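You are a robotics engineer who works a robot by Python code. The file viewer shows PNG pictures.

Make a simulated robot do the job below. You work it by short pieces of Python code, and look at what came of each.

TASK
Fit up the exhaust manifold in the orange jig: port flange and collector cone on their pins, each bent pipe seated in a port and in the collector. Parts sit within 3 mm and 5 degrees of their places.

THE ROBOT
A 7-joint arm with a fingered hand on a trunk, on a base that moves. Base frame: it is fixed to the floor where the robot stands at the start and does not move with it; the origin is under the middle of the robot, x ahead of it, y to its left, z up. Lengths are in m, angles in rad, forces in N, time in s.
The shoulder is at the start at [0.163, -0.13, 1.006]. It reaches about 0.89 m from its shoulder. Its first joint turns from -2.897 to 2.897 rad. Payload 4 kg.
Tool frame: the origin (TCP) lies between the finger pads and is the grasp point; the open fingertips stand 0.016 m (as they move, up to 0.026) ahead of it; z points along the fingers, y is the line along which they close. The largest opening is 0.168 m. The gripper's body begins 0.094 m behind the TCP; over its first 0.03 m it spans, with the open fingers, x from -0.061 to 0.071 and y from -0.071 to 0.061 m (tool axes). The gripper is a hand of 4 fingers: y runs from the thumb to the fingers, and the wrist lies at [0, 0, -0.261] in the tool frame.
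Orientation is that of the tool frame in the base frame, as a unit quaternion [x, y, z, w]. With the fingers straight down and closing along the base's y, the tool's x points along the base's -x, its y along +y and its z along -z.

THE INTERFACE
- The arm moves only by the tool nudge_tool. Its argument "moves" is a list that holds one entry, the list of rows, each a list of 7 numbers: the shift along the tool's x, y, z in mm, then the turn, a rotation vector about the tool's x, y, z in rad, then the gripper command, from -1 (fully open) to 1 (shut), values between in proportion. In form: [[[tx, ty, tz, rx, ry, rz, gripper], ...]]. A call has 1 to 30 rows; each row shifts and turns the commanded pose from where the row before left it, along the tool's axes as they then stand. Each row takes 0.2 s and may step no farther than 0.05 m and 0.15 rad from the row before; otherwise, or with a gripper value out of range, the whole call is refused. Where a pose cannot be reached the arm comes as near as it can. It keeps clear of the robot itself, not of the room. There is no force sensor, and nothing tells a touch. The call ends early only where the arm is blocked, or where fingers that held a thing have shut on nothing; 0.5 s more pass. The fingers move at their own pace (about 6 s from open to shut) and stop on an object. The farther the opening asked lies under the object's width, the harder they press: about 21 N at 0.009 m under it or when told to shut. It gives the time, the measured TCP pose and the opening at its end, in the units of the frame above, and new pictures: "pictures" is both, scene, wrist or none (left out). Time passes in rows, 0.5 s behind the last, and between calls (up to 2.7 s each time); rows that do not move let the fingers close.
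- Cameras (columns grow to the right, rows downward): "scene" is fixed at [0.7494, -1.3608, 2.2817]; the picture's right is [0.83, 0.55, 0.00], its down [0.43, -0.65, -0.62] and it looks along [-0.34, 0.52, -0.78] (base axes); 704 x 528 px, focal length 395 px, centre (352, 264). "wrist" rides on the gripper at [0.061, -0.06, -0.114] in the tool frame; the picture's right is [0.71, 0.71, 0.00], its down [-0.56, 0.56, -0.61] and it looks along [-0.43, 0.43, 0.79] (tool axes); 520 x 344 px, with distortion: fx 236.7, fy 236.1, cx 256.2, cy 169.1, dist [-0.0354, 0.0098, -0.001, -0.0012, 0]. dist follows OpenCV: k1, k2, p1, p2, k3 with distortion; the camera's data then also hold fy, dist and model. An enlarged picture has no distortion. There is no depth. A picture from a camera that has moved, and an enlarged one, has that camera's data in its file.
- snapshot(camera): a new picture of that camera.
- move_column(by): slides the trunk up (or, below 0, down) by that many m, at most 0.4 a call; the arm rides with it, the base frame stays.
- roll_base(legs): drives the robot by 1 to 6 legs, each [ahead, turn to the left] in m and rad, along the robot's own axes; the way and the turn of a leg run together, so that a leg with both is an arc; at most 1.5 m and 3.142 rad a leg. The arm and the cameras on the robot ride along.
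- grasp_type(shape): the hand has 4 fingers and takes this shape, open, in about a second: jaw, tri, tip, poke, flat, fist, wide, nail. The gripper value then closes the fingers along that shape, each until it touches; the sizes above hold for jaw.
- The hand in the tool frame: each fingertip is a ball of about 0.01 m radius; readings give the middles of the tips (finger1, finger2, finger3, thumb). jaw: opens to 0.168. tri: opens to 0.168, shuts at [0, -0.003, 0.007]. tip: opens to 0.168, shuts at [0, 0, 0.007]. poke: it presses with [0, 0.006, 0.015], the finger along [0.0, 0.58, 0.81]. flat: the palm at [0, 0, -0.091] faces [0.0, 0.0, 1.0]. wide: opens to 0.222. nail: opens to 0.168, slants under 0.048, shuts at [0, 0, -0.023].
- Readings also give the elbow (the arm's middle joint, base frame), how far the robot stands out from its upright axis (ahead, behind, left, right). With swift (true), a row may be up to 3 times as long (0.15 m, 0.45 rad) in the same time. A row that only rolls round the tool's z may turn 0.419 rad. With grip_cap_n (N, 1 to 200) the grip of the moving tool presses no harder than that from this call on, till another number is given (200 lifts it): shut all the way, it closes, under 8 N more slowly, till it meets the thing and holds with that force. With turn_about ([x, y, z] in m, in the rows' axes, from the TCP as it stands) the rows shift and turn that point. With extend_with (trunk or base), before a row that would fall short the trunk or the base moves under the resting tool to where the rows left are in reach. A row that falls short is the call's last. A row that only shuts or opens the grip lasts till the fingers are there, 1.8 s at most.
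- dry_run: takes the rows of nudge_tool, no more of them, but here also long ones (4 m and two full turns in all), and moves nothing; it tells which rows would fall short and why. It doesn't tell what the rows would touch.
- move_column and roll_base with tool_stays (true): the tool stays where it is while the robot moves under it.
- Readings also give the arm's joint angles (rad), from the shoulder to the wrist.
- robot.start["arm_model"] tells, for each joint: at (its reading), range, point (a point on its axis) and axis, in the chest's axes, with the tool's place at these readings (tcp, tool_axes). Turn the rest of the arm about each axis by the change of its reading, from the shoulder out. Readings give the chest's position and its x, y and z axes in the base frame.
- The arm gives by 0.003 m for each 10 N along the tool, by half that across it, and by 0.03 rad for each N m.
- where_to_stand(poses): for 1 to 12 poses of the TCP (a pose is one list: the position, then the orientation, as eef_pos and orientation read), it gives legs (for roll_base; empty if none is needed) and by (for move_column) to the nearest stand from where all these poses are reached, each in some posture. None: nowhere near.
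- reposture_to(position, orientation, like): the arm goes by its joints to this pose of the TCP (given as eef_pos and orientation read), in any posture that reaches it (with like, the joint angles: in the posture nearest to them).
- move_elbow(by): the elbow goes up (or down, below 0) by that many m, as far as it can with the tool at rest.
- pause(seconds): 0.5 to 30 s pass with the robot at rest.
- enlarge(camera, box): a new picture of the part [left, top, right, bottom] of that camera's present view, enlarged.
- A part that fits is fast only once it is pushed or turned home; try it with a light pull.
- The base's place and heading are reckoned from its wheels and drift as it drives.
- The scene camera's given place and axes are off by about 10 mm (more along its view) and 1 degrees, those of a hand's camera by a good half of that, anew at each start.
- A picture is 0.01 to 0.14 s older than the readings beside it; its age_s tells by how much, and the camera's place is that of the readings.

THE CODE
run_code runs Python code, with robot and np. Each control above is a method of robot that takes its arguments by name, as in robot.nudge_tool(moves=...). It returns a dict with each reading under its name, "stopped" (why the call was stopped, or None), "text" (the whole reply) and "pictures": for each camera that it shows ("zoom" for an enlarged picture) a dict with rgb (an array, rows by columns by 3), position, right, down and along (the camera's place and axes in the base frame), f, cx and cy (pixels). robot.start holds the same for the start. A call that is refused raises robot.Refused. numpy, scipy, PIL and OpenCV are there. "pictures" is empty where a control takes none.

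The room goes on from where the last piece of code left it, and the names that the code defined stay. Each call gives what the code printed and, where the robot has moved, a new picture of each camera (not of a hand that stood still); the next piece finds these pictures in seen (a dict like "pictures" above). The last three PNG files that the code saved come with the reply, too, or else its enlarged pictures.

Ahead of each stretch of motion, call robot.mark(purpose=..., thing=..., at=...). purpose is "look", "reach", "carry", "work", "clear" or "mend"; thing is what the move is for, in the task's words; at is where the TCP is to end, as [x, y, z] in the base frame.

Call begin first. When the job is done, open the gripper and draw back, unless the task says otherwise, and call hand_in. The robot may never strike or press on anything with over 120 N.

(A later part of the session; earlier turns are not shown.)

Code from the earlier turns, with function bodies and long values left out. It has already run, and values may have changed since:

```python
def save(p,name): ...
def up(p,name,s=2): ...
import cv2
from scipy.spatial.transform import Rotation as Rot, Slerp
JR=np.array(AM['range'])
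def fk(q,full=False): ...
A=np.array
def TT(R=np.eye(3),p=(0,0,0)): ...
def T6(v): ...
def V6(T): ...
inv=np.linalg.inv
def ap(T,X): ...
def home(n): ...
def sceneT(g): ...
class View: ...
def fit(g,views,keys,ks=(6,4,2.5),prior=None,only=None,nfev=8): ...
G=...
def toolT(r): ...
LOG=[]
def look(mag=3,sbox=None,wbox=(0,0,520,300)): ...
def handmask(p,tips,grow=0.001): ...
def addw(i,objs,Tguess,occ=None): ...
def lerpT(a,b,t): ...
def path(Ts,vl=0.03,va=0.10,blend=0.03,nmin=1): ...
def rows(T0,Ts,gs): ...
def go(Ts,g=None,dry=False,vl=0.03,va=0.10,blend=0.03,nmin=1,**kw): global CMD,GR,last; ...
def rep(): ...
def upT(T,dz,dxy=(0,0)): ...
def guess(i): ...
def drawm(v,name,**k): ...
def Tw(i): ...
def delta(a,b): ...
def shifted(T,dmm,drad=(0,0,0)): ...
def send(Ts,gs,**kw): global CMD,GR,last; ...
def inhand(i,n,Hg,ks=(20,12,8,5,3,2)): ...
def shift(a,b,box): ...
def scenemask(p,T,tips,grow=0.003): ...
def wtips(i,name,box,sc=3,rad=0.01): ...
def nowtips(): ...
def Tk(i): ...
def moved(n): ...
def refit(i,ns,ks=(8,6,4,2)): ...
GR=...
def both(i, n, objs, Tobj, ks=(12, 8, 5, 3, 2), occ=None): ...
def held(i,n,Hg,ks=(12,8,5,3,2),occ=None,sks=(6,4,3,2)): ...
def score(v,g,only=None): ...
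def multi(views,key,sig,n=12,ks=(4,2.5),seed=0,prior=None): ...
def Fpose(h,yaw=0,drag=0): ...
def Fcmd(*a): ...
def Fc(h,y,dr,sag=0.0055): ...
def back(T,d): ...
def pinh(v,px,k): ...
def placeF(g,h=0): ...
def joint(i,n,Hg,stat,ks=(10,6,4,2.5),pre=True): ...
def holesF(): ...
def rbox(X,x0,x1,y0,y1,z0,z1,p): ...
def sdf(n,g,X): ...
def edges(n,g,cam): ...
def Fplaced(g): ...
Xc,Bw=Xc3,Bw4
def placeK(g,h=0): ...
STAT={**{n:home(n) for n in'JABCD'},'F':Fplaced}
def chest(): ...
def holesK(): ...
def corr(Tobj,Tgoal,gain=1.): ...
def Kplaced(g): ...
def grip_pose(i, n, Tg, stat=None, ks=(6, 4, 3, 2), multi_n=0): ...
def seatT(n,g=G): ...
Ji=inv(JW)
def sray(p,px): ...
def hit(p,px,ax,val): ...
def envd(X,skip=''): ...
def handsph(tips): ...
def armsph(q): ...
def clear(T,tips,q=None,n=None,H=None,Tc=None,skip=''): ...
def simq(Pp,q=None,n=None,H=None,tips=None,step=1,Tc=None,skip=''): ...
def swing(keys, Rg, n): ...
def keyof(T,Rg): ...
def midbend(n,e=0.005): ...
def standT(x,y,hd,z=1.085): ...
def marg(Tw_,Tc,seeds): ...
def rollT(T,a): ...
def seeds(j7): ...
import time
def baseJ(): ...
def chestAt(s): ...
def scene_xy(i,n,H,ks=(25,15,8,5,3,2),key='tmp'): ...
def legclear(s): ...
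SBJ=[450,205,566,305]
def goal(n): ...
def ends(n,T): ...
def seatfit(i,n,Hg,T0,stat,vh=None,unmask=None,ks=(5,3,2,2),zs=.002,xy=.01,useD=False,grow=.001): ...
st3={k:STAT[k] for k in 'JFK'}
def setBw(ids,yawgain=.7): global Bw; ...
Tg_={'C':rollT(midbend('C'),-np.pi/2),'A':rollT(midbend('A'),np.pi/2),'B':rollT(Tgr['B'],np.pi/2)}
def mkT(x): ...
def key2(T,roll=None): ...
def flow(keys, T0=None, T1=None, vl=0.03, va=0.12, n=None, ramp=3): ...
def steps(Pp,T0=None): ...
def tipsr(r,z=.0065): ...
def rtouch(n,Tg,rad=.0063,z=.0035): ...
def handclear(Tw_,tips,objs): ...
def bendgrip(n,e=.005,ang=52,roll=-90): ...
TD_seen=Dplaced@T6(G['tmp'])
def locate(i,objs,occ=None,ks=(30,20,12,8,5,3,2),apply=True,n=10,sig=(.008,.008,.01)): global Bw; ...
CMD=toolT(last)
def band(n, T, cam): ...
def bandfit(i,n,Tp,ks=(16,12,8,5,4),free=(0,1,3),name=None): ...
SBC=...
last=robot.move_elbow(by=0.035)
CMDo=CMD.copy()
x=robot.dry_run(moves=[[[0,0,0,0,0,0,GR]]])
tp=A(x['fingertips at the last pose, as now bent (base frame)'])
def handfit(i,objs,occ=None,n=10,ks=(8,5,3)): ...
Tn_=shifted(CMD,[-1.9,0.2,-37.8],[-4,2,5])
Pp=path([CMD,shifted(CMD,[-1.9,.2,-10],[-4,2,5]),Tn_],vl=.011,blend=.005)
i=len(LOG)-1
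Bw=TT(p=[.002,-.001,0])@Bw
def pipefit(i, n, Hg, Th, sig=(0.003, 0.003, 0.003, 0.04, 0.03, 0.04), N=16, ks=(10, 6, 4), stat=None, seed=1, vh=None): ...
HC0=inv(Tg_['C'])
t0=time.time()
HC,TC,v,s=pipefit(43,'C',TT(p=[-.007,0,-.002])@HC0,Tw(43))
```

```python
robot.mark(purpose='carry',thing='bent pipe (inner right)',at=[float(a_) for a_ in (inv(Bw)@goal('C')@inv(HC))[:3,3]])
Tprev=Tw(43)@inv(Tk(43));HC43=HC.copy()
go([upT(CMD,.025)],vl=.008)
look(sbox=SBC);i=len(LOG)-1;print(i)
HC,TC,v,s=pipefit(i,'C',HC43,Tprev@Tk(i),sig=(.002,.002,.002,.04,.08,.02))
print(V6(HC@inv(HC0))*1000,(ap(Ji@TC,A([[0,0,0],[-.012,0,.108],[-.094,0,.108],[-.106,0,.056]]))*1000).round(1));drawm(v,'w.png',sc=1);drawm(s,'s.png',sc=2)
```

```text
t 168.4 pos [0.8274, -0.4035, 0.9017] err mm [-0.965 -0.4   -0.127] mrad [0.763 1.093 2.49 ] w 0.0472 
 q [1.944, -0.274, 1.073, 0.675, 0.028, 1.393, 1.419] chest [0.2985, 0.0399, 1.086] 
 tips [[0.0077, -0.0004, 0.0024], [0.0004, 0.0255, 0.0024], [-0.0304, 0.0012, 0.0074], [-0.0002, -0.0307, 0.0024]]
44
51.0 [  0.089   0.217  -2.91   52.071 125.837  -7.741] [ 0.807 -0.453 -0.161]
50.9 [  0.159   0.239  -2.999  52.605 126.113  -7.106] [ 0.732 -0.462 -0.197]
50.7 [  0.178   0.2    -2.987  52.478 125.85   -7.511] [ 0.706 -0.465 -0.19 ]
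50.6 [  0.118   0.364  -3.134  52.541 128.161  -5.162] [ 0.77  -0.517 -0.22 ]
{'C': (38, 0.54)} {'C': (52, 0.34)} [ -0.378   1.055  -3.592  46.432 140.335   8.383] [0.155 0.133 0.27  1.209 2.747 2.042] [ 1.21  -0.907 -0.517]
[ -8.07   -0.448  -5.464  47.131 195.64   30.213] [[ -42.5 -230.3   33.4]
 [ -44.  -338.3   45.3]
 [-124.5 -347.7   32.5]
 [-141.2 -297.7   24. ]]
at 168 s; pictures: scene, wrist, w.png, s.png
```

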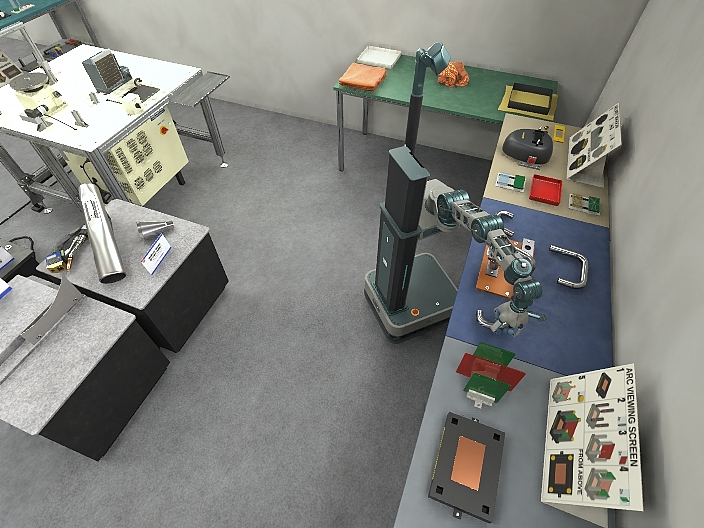

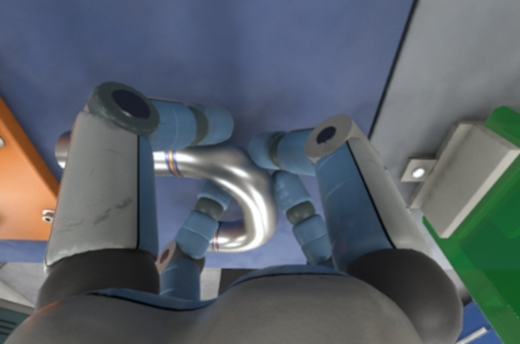

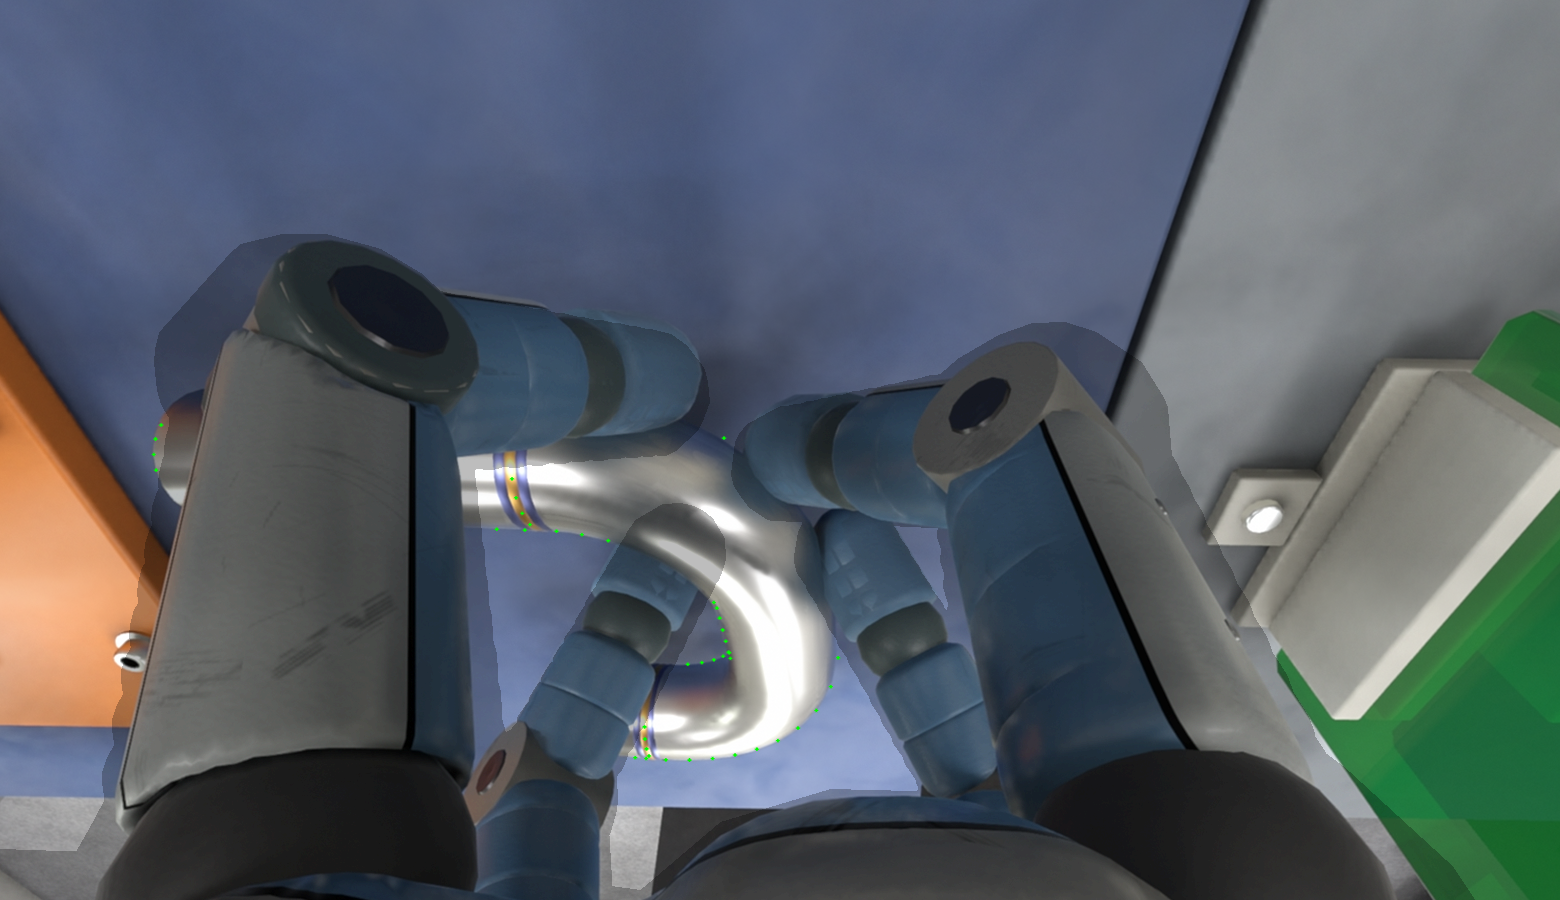

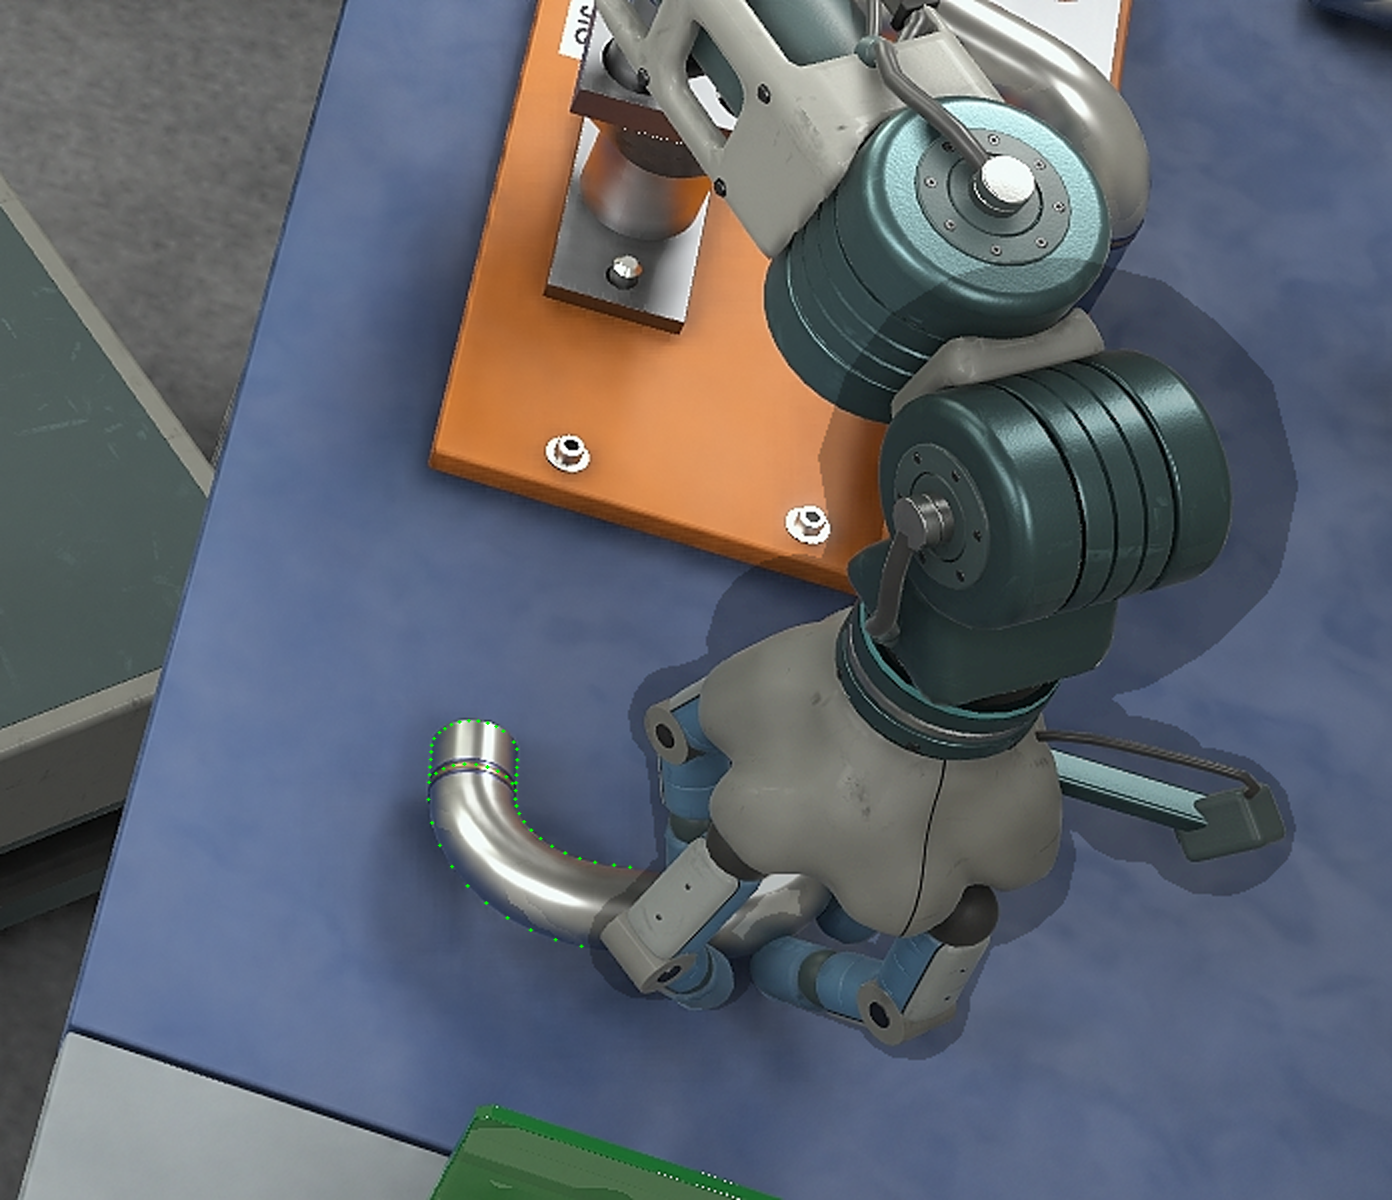

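```python
HC44=HC.copy()
look(sbox=SBC);i=len(LOG)-1;print(i,nowtips()*1000)
a_=LOG[44]['w']['rgb'].astype(float).mean(2);b_=LOG[45]['w']['rgb'].astype(float).mean(2)
for (x0,y0,x1,y1) in((470,440,570,540),(630,680,760,780)): print(cv2.phaseCorrelate(a_[y0:y1,x0:x1].copy(),b_[y0:y1,x0:x1].copy()))
HC,TC,v,s=pipefit(i,'C',HC44,Tprev@Tk(i),sig=(.001,.001,.001,.02,.02,.02),N=9)
print(V6(HC@inv(HC0))*1000)
objs={k:STAT[k](G) for k in 'JFKD'}
for H_ in(HC0,HC43,lerpT(HC43,HC,.5),HC):
    T_=goal('C')@inv(H_);print(key2(inv(Bw)@T_),marg(T_,chest(),[[-1.12,2.19,1.33,.89,1.32,-.19,1.41]]),handclear(T_,last['fingertips'],objs),handclear(T_,tipsr(.044),objs),handclear(upT(T_,.019),last['fingertips'],objs))
```

```text
45 [[  6.02    0.644   2.833]
 [ -0.558  26.739   1.945]
 [-32.255   1.017   6.813]
 [ -1.003 -29.566   2.695]]
((-0.014542613119537862, -0.06797942630922194), 0.9430532973534895)
((0.4894259102448615, 0.027883214978338344), 0.9478362756724398)
52.7 [ 0.034 -0.16   0.245  1.982 -3.785 -5.626] [ 1.2   -0.709 -0.327]
51.8 [  0.322  -0.519   0.454   6.384 -11.07  -13.159] [ 0.939 -0.459 -0.185]
51.7 [  0.323  -0.521   0.491   6.595 -11.622 -13.493] [ 0.944 -0.423 -0.187]
51.6 [  0.32   -0.523   0.503   6.776 -11.879 -13.602] [ 0.941 -0.417 -0.194]
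{'C': (39, 0.53)} {'C': (52, 0.34)} [-0.087  0.042  0.086  0.361 -1.017 -0.14 ] [0.168 0.122 0.275 1.22  2.799 1.942] [ 1.328 -0.873 -0.558]
[ -8.151  -0.402  -5.386  47.488 194.615  30.133]
[ -0.014  -0.033   0.155 -81.238  90.    -83.   ] (np.float64(0.14958012069120424), array([-1.232,  2.164,  1.292,  0.935,  1.316, -0.192,  1.539])) {'J': 33, 'F': 37, 'K': 12, 'D': 32} {'J': 33, 'F': 30, 'K': 7, 'D': 18} {'J': 52, 'F': 56, 'K': 12, 'D': 27}
[ -0.01   -0.035   0.161 -83.209  87.483 -84.219] (np.float64(0.16572324375486822), array([-1.067,  2.029,  1.19 ,  1.074,  1.3  , -0.163,  1.551])) {'J': 51, 'F': 47, 'K': 16, 'D': 28} {'J': 51, 'F': 40, 'K': 10, 'D': 15} {'J': 70, 'F': 66, 'K': 16, 'D': 25}
[ -0.009  -0.037   0.161 -86.787  85.252 -84.684] (np.float64(0.1513053796231473), array([-0.902,  1.881,  1.136,  1.152,  1.315, -0.11 ,  1.57 ])) {'J': 59, 'F': 48, 'K': 18, 'D': 28} {'J': 59, 'F': 42, 'K': 13, 'D': 14} {'J': 78, 'F': 67, 'K': 18, 'D': 24}
[ -0.009  -0.039   0.16  -90.398  83.055 -85.289] (np.float64(0.1344096790638263), array([-0.733,  1.722,  1.079,  1.239,  1.332, -0.055,  1.595])) {'J': 63, 'F': 50, 'K': 21, 'D': 27} {'J': 63, 'F': 44, 'K': 16, 'D': 14} {'J': 82, 'F': 69, 'K': 21, 'D': 23}
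at 168 s; pictures: scene, wrist, 886_zoom.png, 887_zoom.png, 888_zoom.png
```

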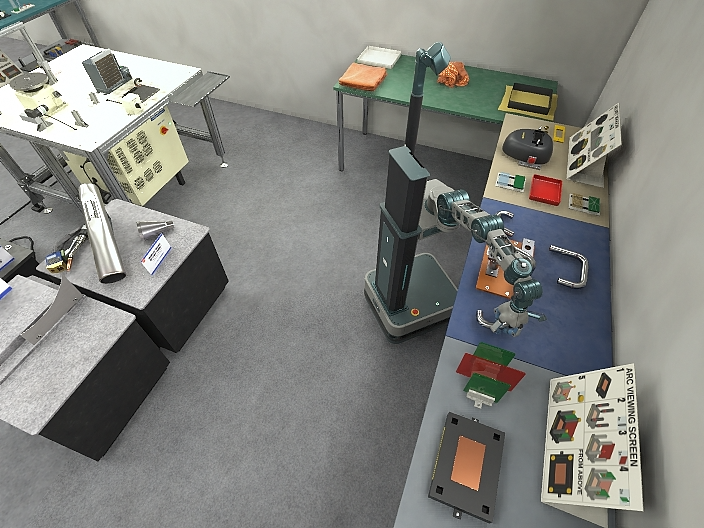

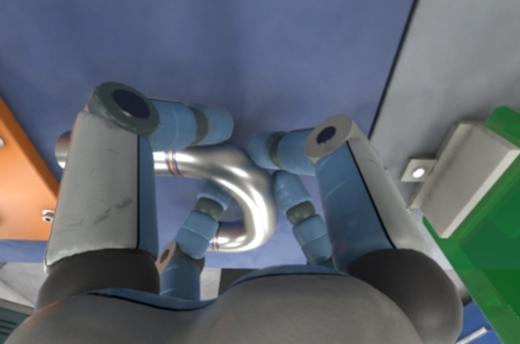

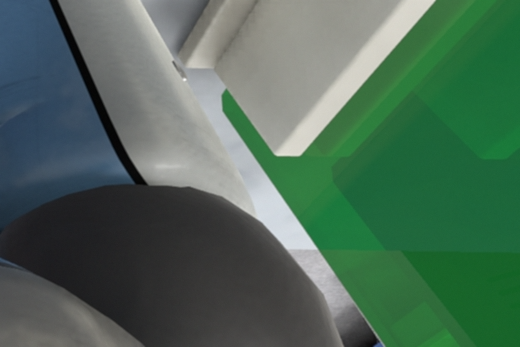

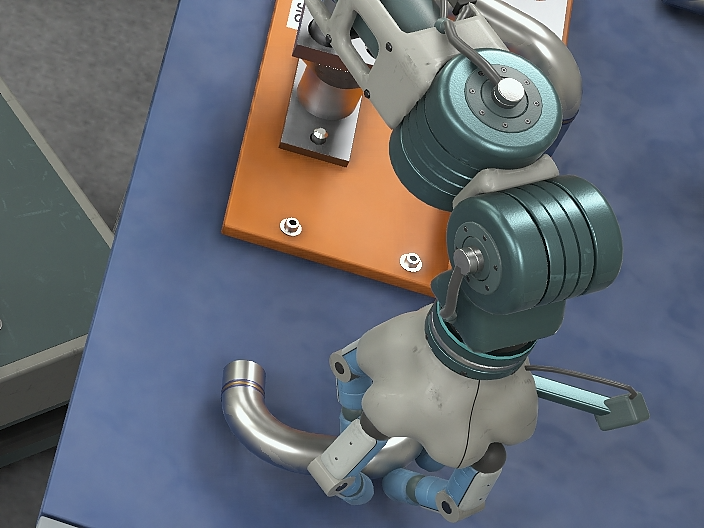

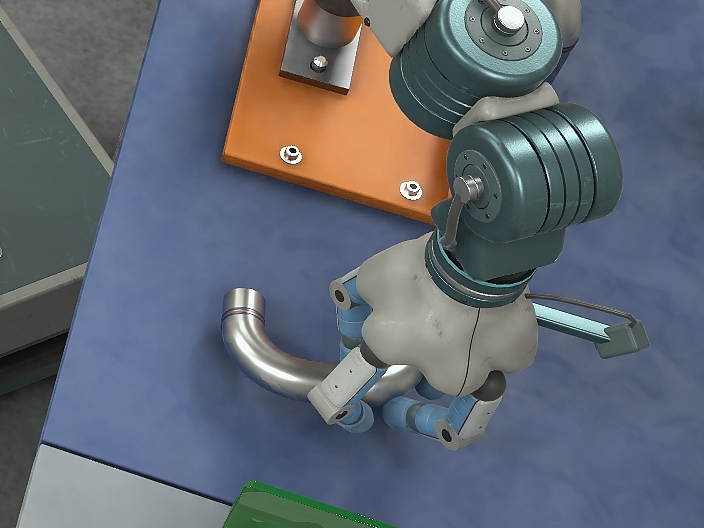

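```python
kc=key2(CMD,-57);print(kc)
Tpre=inv(Bw)@goal('C')@TT(p=[0,.018,.028])@inv(lerpT(HC43,HC,.7));kg=key2(Tpre);print(kg)
kc[4]=0
PC2=flow([kc,[-.04,-.335,.11,-56,6,-57],[-.04,-.27,.265,-54,17,-57],[-.03,-.13,.35,-52,34,-59],[-.02,.02,.335,-58,58,-68],kg+[-.002,.04,.065,10,-5,4],kg],CMD);steps(PC2)
q=simq(PC2,None,'C',HC,step=2,skip='C')
Pe=[inv(Bw)@upT(goal('C'),d)@inv(HC) for d in(.018,0)]
print(robot.dry_run(moves=[rows(CMD,PC2[1::2]+PC2[-1:]+Pe,1.)])['text'])
```

```text
[ -0.037  -0.353   0.045 -56.54    0.085 -57.   ]
[ -0.012  -0.02    0.189 -88.227  84.369 -84.909]
28 rows; max 29.8 0.119
0 [-0.038 -0.351  0.054] [ 1.97 -0.31  1.03  0.73  0.03  1.36  1.43] 0.0 hand:table 36 arm:table 81 pipe:table 20 self 202
2 [-0.04  -0.338  0.102] [ 2.05 -0.44  0.82  0.94  0.06  1.29  1.44] 0.0 hand:table 82 arm:table 81 pipe:J 52 self 207
4 [-0.04  -0.319  0.159] [ 2.09 -0.53  0.65  1.04  0.11  1.28  1.42] 0.0 hand:F 113 arm:table 83 pipe:J 60 self 207
6 [-0.04  -0.299  0.215] [ 2.08 -0.57  0.51  1.09  0.21  1.32  1.37] 0.0 hand:D 129 arm:table 82 pipe:D 67 self 204
8 [-0.04  -0.269  0.266] [ 2.04 -0.61  0.34  1.17  0.35  1.32  1.29] 0.0 hand:D 130 arm:table 81 pipe:D 49 self 204
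10 [-0.038 -0.226  0.308] [ 1.98 -0.66  0.15  1.31  0.52  1.28  1.21] 0.0 hand:D 129 arm:table 81 pipe:D 45 self 207
12 [-0.034 -0.176  0.339] [ 1.85 -0.7  -0.04  1.45  0.73  1.2   1.12] 0.0 hand:D 119 arm:table 81 pipe:D 62 self 211
14 [-0.029 -0.118  0.35 ] [ 1.7  -0.81 -0.24  1.68  0.95  1.04  1.13] 0.0 hand:D 107 arm:table 81 pipe:D 65 self 205
16 [-0.026 -0.059  0.347] [ 1.46 -0.92 -0.41  1.9   1.24  0.85  1.17] 0.0 hand:D 106 arm:K 64 pipe:D 48 self 173
18 [-0.022  0.001  0.341] [ 1.03 -0.76 -0.55  2.13  1.47  0.67  1.24] 0.0 hand:D 123 arm:J 81 pipe:D 59 self 164
20 [-0.018  0.02   0.324] [ 0.73 -0.5  -0.55  2.42  1.47  0.45  1.46] 0.0 hand:D 119 arm:table 81 pipe:D 51 self 198
22 [-0.016  0.02   0.287] [ 0.52 -0.16 -0.24  2.57  1.42  0.25  1.82] 0.0085 hand:D 95 arm:table 81 pipe:D 32 self 232
24 [-0.013  0.015  0.236] [0.38 0.11 0.28 2.52 1.47 0.16 2.17] 0.0 hand:K 69 arm:table 81 pipe:D 25 self 254
26 [-0.012 -0.014  0.196] [0.31 0.36 0.58 2.36 1.47 0.07 2.25] 0.0064 hand:K 28 arm:table 81 pipe:D 12 self 256
27 [-0.012 -0.02   0.189] [0.26 0.46 0.63 2.3  1.47 0.03 2.23] 0.0052 hand:K 21 arm:table 81 pipe:K 6 self 256
every row is in reach
fingertips at the last pose, as now bent (base frame): [[0.801, -0.092, 1.023], [0.777, -0.097, 1.034], [0.777, -0.097, 0.993], [0.819, -0.086, 0.997]]
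at 168 s; pictures: scene, wrist
```

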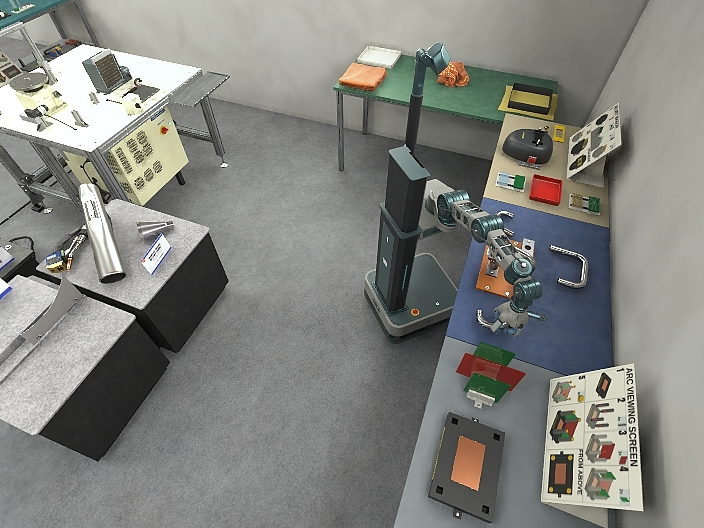

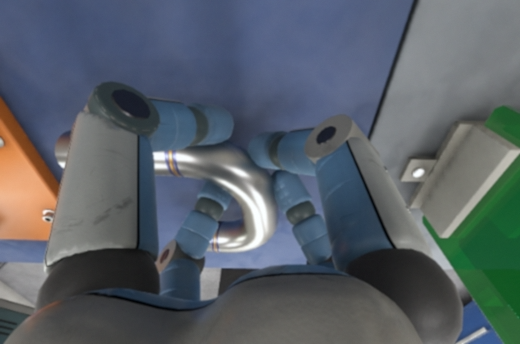

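```python
from scipy.optimize import lsq_linear
MG=A([.1,.1,.1,.1,.1,.1,.0])
def ik2(p,R,q0,it=40):
    q=A(q0,float);lo=np.minimum(JR[:,0]+MG,q);hi=np.maximum(JR[:,1]-MG,q)
    for _ in range(it):
        pp,RR,pts,ax=fk(q,True);e=np.r_[p-pp,0.3*Rot.from_matrix(R@RR.T).as_rotvec()]
        if np.linalg.norm(e)<2e-5: break
        J=np.vstack([np.cross(ax,pp-pts).T,0.3*ax.T,np.eye(7)*.003]);q=q+lsq_linear(J,np.r_[e,np.zeros(7)],bounds=(np.maximum(lo-q,-.2)-1e-9,np.minimum(hi-q,.2)+1e-9),method='bvls').x
    return q,np.linalg.norm(e)
def sim2(Pp,q=None,n=None,H=None,tips=None,step=2,skip='',quiet=False):
    q=A(last['joint angles']) if q is None else q;Tc=chest();Q=[q]
    for j,T in enumerate(Pp):
        X=inv(Tc)@T;q,e=ik2(X[:3,3],X[:3,:3],q);Q.append(q)
        if not quiet and(j%step==0 or j==len(Pp)-1): print(j,ap(Ji@Bw,T[:3,3]).round(3),q.round(2),round(e,4),clear(T,last['fingertips'] if tips is None else tips,q,n,H,Tc,skip))
    print('max joint step',np.abs(np.diff(Q,axis=0)).max(0).round(2),'end',q.round(2),round(e,4));return q
for azs in((-56,-54,-52,-58,10),(-58,-68,-76,-80,4),(-60,-76,-86,-88,0)):
    print(azs)
    rl=[-57+(azs[0]+56),-57+(azs[1]+56)*.9,-57+(azs[2]+56)*.85,-80]
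    PC2=flow([kc,[-.04,-.335,.11,azs[0],6,rl[0]],[-.035,-.27,.265,azs[1],17,rl[1]],[-.02,-.13,.35,azs[2],34,rl[2]],[-.008,.02,.335,azs[3],58,rl[3]],kg+[0,.04,.065,azs[4],-5,1],kg],CMD);steps(PC2)
    q=sim2(PC2+Pe,None,'C',HC,step=3,skip='C')
```

```text
(-56, -54, -52, -58, 10)
29 rows; max 28.9 0.116
0 [-0.038 -0.351  0.054] [ 1.97 -0.31  1.03  0.73  0.03  1.36  1.43] 0.0 hand:table 36 arm:table 81 pipe:table 19 self 202
3 [-0.04  -0.329  0.128] [ 2.08 -0.49  0.74  1.    0.08  1.28  1.44] 0.0 hand:plates 104 arm:table 81 pipe:F 47 self 208
6 [-0.038 -0.301  0.21 ] [ 2.08 -0.56  0.53  1.07  0.2   1.32  1.39] 0.0 hand:D 130 arm:table 81 pipe:D 67 self 205
9 [-0.034 -0.254  0.282] [ 2.01 -0.61  0.29  1.2   0.42  1.31  1.29] 0.0 hand:D 132 arm:table 81 pipe:D 45 self 205
12 [-0.026 -0.186  0.334] [ 1.85 -0.67  0.02  1.39  0.71  1.22  1.19] 0.0 hand:D 118 arm:table 81 pipe:D 61 self 210
15 [-0.018 -0.102  0.349] [ 1.64 -0.83 -0.26  1.71  1.01  0.98  1.23] 0.0 hand:D 104 arm:table 81 pipe:D 52 self 202
18 [-0.011 -0.016  0.344] [ 1.18 -0.81 -0.47  2.03  1.37  0.73  1.12] 0.0 hand:D 118 arm:K 72 pipe:D 55 self 175
21 [-0.009  0.02   0.322] [ 0.67 -0.34 -0.51  2.41  1.37  0.41  1.29] 0.0 hand:D 119 arm:table 81 pipe:D 51 self 219
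24 [-0.012  0.02   0.262] [0.15 0.52 0.1  2.45 1.32 0.   1.86] 0.0 hand:D 83 arm:table 81 pipe:D 27 self 256
27 [-0.012 -0.014  0.196] [-0.45  1.38  0.78  1.76  1.37 -0.12  1.83] 0.0 hand:K 28 arm:table 81 pipe:D 12 self 256
30 [-0.009 -0.039  0.16 ] [-0.43  1.42  0.92  1.61  1.35 -0.1   1.81] 0.0 hand:K 21 arm:J 81 pipe:F -20 self 256
max joint step [0.31 0.6  0.3  0.3  0.21 0.22 0.23] end [-0.43  1.42  0.92  1.61  1.35 -0.1   1.81] 0.0
(-58, -68, -76, -80, 4)
27 rows; max 30.0 0.12
0 [-0.038 -0.351  0.054] [ 1.97 -0.31  1.03  0.73  0.03  1.36  1.43] 0.0 hand:table 36 arm:table 81 pipe:table 20 self 202
3 [-0.04  -0.328  0.131] [ 2.07 -0.5   0.73  1.    0.11  1.28  1.42] 0.0 hand:F 103 arm:table 81 pipe:F 46 self 208
6 [-0.038 -0.298  0.216] [ 2.01 -0.53  0.52  1.07  0.39  1.33  1.24] 0.0 hand:D 130 arm:table 81 pipe:D 65 self 203
9 [-0.033 -0.248  0.289] [ 1.69 -0.32  0.3   1.16  0.87  1.3   0.89] 0.0 hand:D 129 arm:table 81 pipe:D 42 self 204
12 [-0.025 -0.174  0.34 ] [ 1.34 -0.15  0.13  1.23  1.26  1.18  0.65] 0.0 hand:D 118 arm:K 53 pipe:D 59 self 212
15 [-0.016 -0.086  0.349] [ 1.09 -0.22 -0.11  1.58  1.37  0.91  0.89] 0.0 hand:D 107 arm:table 81 pipe:D 64 self 203
18 [-0.009  0.003  0.341] [ 0.54  0.16 -0.18  1.86  1.37  0.66  1.12] 0.0 hand:D 130 arm:table 81 pipe:D 83 self 214
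21 [-0.01   0.02   0.295] [0.24 0.39 0.01 2.23 1.37 0.25 1.61] 0.0 hand:D 103 arm:table 81 pipe:D 52 self 253
24 [-0.012 -0.     0.211] [-0.5   1.4   0.74  1.75  1.37 -0.08  1.77] 0.0 hand:K 44 arm:table 81 pipe:D 19 self 256
27 [-0.009 -0.039  0.178] [-0.45  1.44  0.88  1.6   1.34 -0.09  1.76] 0.0 hand:K 21 arm:table 81 pipe:K -4 self 256
28 [-0.009 -0.039  0.16 ] [-0.44  1.43  0.93  1.59  1.35 -0.1   1.8 ] 0.0 hand:K 21 arm:J 81 pipe:F -20 self 256
max joint step [0.31 0.42 0.28 0.27 0.16 0.16 0.2 ] end [-0.44  1.43  0.93  1.59  1.35 -0.1   1.8 ] 0.0
(-60, -76, -86, -88, 0)
27 rows; max 30.0 0.12
0 [-0.038 -0.351  0.054] [ 1.97 -0.31  1.03  0.73  0.03  1.36  1.43] 0.0 hand:table 36 arm:table 81 pipe:table 20 self 202
3 [-0.04  -0.328  0.131] [ 2.07 -0.5   0.73  1.    0.14  1.28  1.4 ] 0.0 hand:F 103 arm:table 81 pipe:F 46 self 208
6 [-0.038 -0.298  0.216] [ 1.95 -0.48  0.53  1.06  0.51  1.33  1.14] 0.0 hand:D 129 arm:table 81 pipe:D 65 self 203
9 [-0.033 -0.248  0.289] [1.27 0.22 0.46 0.9  1.21 1.35 0.43] 0.0026 hand:D 128 arm:K 58 pipe:D 41 self 200
12 [-0.025 -0.174  0.34 ] [1.08 0.22 0.24 1.09 1.37 1.16 0.46] 0.0075 hand:D 119 arm:table 81 pipe:D 56 self 210
15 [-0.016 -0.087  0.349] [0.39 0.85 0.22 1.18 1.25 0.95 0.67] 0.0 hand:D 108 arm:table 81 pipe:D 71 self 226
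18 [-0.009  0.003  0.341] [0.03 0.92 0.17 1.46 1.31 0.66 1.02] 0.0 hand:D 132 arm:left 68 pipe:D 93 self 241
21 [-0.01   0.02   0.295] [-0.19  1.02  0.29  1.84  1.32  0.23  1.5 ] 0.0 hand:D 105 arm:left 60 pipe:D 60 self 254
24 [-0.012 -0.     0.211] [-0.82  1.73  0.92  1.35  1.37 -0.02  1.57] 0.003 hand:K 44 arm:left 126 pipe:D 20 self 254
27 [-0.009 -0.039  0.178] [-0.71  1.7   1.02  1.28  1.33 -0.05  1.58] 0.0 hand:K 21 arm:J 97 pipe:K -4 self 256
28 [-0.009 -0.039  0.16 ] [-0.71  1.7   1.06  1.28  1.33 -0.06  1.62] 0.0 hand:K 21 arm:J 81 pipe:F -20 self 256
max joint step [0.33 0.39 0.27 0.29 0.27 0.15 0.31] end [-0.71  1.7   1.06  1.28  1.33 -0.06  1.62] 0.0
at 168 s; pictures: none, as the robot has not moved
```

```python
PC2=flow([kc,[-.04,-.335,.11,-58,6,-59],[-.035,-.27,.27,-68,17,-68],[-.02,-.13,.352,-77,34,-75],[-.008,.015,.335,-82,58,-81],[-.01,.022,.27,-84,79,-84]],CMD,vl=.026,va=.10);steps(PC2)
q=sim2(PC2,None,'C',HC,step=3,skip='C')
x=robot.dry_run(moves=[rows(CMD,PC2,1.)]);print(x['text'])
if 'every row' in x['text'] and len(PC2)<=30:
    send(PC2,1.)
    look(sbox=SBJ,wbox=(0,0,520,344));i=len(LOG)-1;print(i)
    up(LOG[i]['s'],'s.png',2);save(LOG[i]['w'],'w.png')
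```

```text
28 rows; max 25.5 0.098
0 [-0.038 -0.351  0.053] [ 1.96 -0.31  1.03  0.72  0.03  1.37  1.43] 0.0 hand:table 35 arm:table 81 pipe:table 19 self 202
3 [-0.04  -0.332  0.118] [ 2.07 -0.48  0.77  0.98  0.09  1.28  1.43] 0.0 hand:table 97 arm:table 81 pipe:F 50 self 208
6 [-0.039 -0.309  0.191] [ 2.05 -0.53  0.58  1.05  0.27  1.32  1.32] 0.0 hand:F 120 arm:table 81 pipe:D 75 self 205
9 [-0.036 -0.277  0.26 ] [ 1.82 -0.38  0.41  1.08  0.67  1.35  1.  ] 0.0 hand:D 134 arm:table 81 pipe:D 53 self 201
12 [-0.03  -0.223  0.314] [ 1.46 -0.09  0.25  1.14  1.06  1.29  0.7 ] 0.0 hand:D 128 arm:K 64 pipe:D 46 self 204
15 [-0.023 -0.156  0.348] [ 1.22 -0.04  0.1   1.25  1.3   1.14  0.63] 0.0 hand:D 117 arm:K 65 pipe:D 67 self 215
18 [-0.016 -0.08   0.35 ] [ 1.   -0.12 -0.1   1.58  1.37  0.89  0.88] 0.0 hand:D 109 arm:J 81 pipe:D 66 self 208
21 [-0.009 -0.004  0.342] [ 0.53  0.21 -0.14  1.82  1.37  0.66  1.1 ] 0.0 hand:D 127 arm:table 81 pipe:D 81 self 220
24 [-0.008  0.02   0.311] [ 0.25  0.4  -0.02  2.12  1.37  0.33  1.47] 0.0 hand:D 115 arm:table 81 pipe:D 64 self 252
27 [-0.01   0.022  0.27 ] [-0.07  0.83  0.29  2.14  1.37  0.06  1.76] 0.0 hand:D 90 arm:left 56 pipe:D 40 self 256
max joint step [0.17 0.17 0.12 0.12 0.15 0.12 0.16] end [-0.07  0.83  0.29  2.14  1.37  0.06  1.76] 0.0
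every row is in reach
fingertips at the last pose, as now bent (base frame): [[0.789, -0.033, 1.132], [0.766, -0.041, 1.143], [0.766, -0.038, 1.102], [0.807, -0.023, 1.108]]
t 175.2 pos [0.7846, -0.0302, 1.1269] err mm [-0.803 -0.764 -0.227] mrad [2.696 2.693 3.935] w 0.0182 
 q [0.124, 0.536, 0.215, 2.274, 1.414, 0.117, 1.817] chest [0.2993, 0.0399, 1.0838] 
 tips [[0.0056, -0.0003, 0.0092], [0.0001, 0.0123, 0.0008], [-0.0061, -0.0008, 0.0052], [-0.0002, -0.0136, 0.0]]
46
at 175 s; pictures: scene, wrist, s.png, w.png
```

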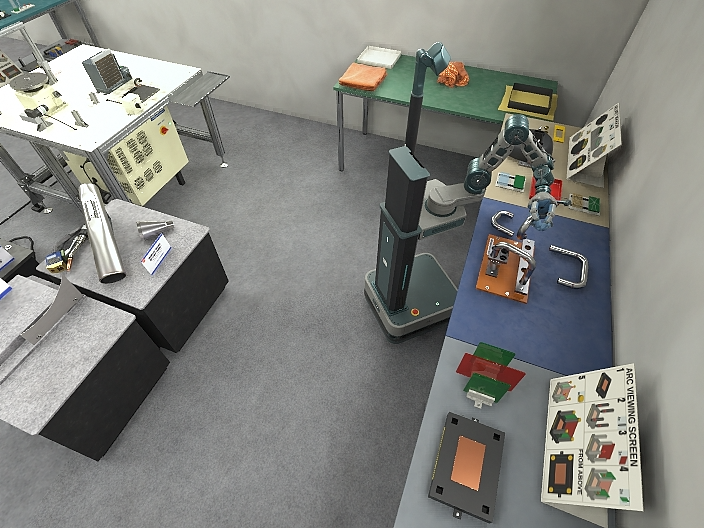

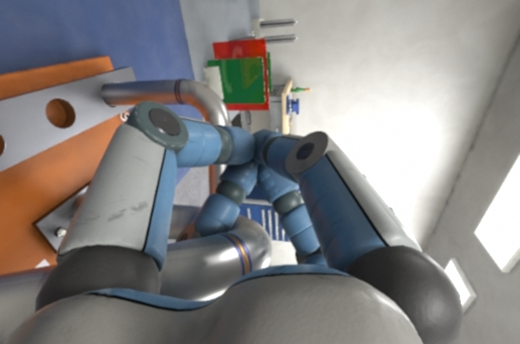

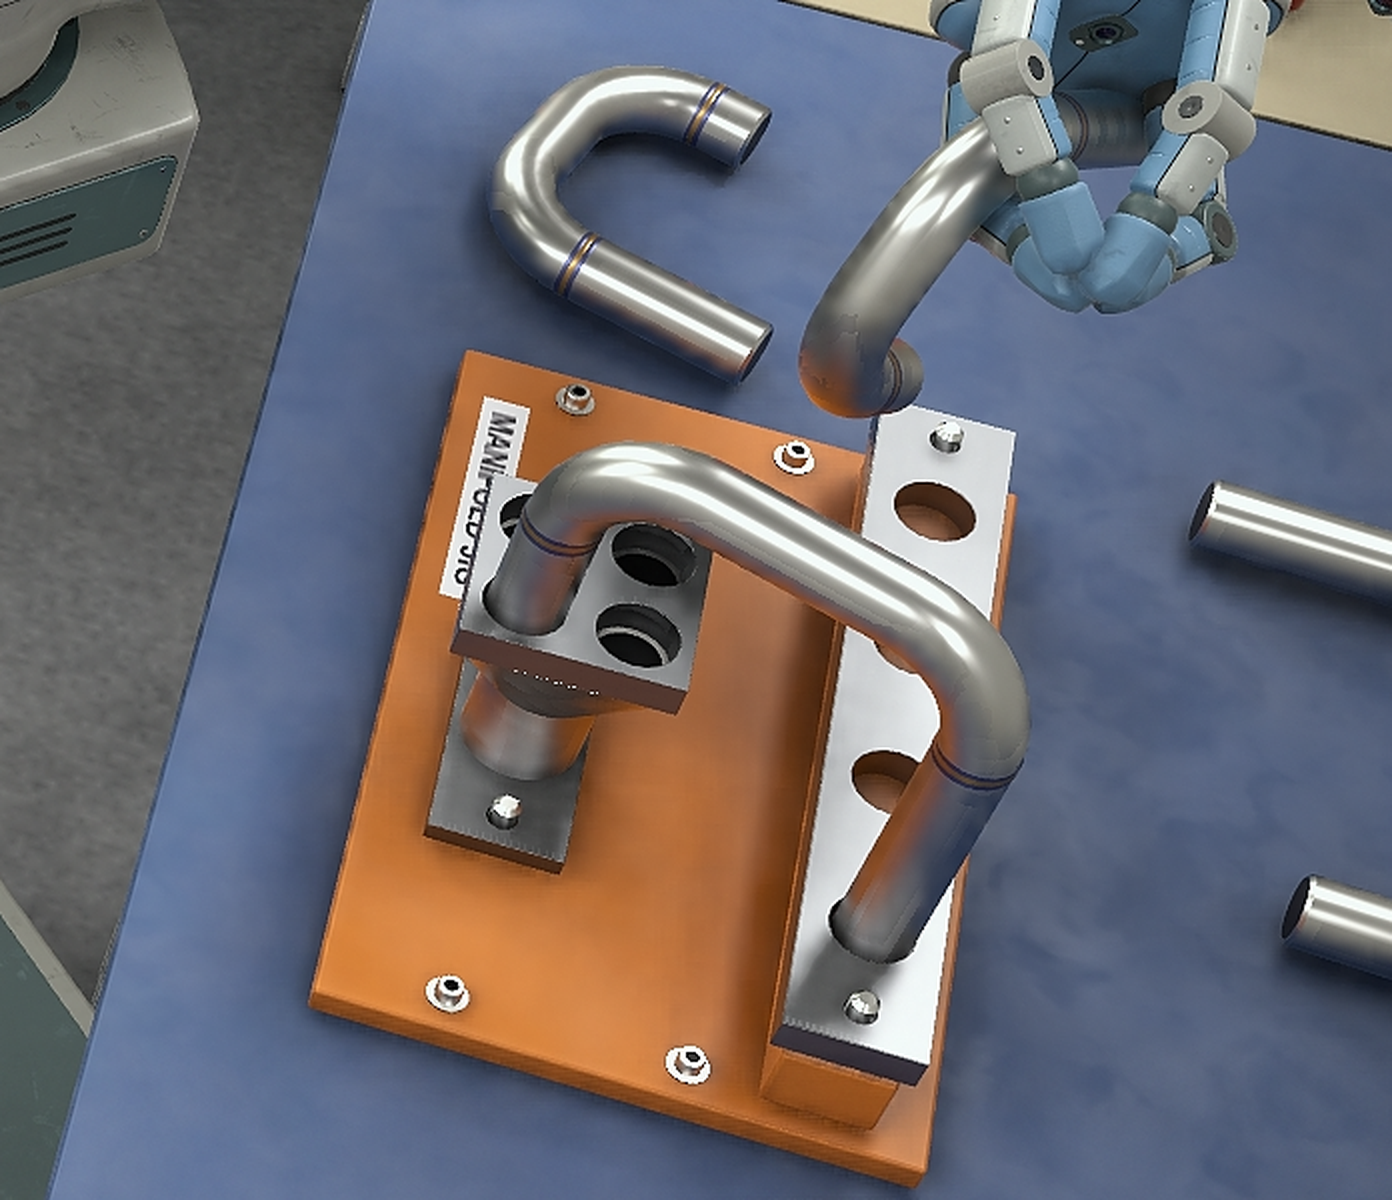

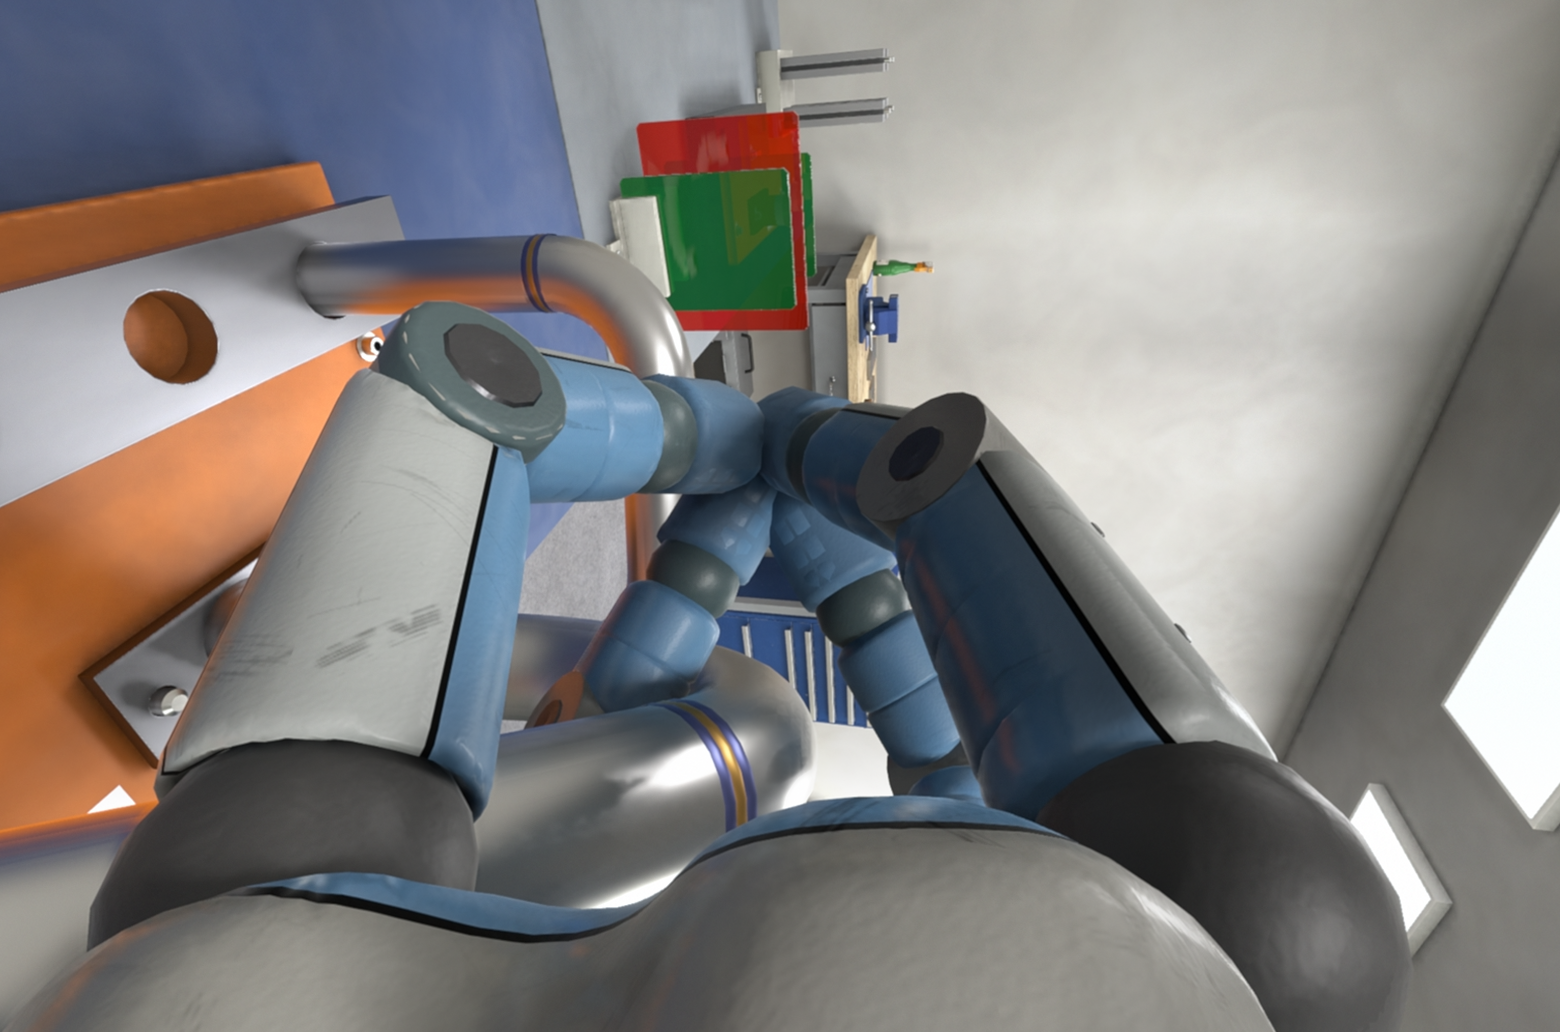

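```python
look(sbox=[470,175,586,275],wbox=(0,0,520,344));i=len(LOG)-1;print(i,LOG[i]['snap'].get('t'),nowtips()*1000)
a_=LOG[46]['w']['rgb'].astype(float).mean(2);b_=LOG[47]['w']['rgb'].astype(float).mean(2)
print(cv2.phaseCorrelate(a_[660:830,650:820].copy(),b_[660:830,650:820].copy()))
G['tmp']=np.zeros(6);s=View(LOG[46]['s'],sceneT,{'D':lambda g:TD_seen@T6(g['tmp'])},None,occ=st3,sig=.3)
fit(G,[s],['tmp'],ks=(5,3,2),prior=lambda g:g['tmp'][:3]/[.002,.002,.0003]);ends('D',TD_seen@T6(G['tmp']))
up(LOG[i]['s'],'s.png',2);save(LOG[i]['w'],'w.png')
```

```text
47 None [[  4.828   1.406   8.8  ]
 [ -0.277  13.421   1.081]
 [ -6.322   1.13    5.252]
 [ -1.164 -11.576   0.461]]
((0.001014570351628663, -0.024221098033223143), 0.9753050360919241)
D long end [0.41 1.62 0.04] short end [ 0.39  0.97 -0.01] tilt [ 4.4 -0.3  2.5]
at 175 s; pictures: scene, wrist, s.png, w.png
```

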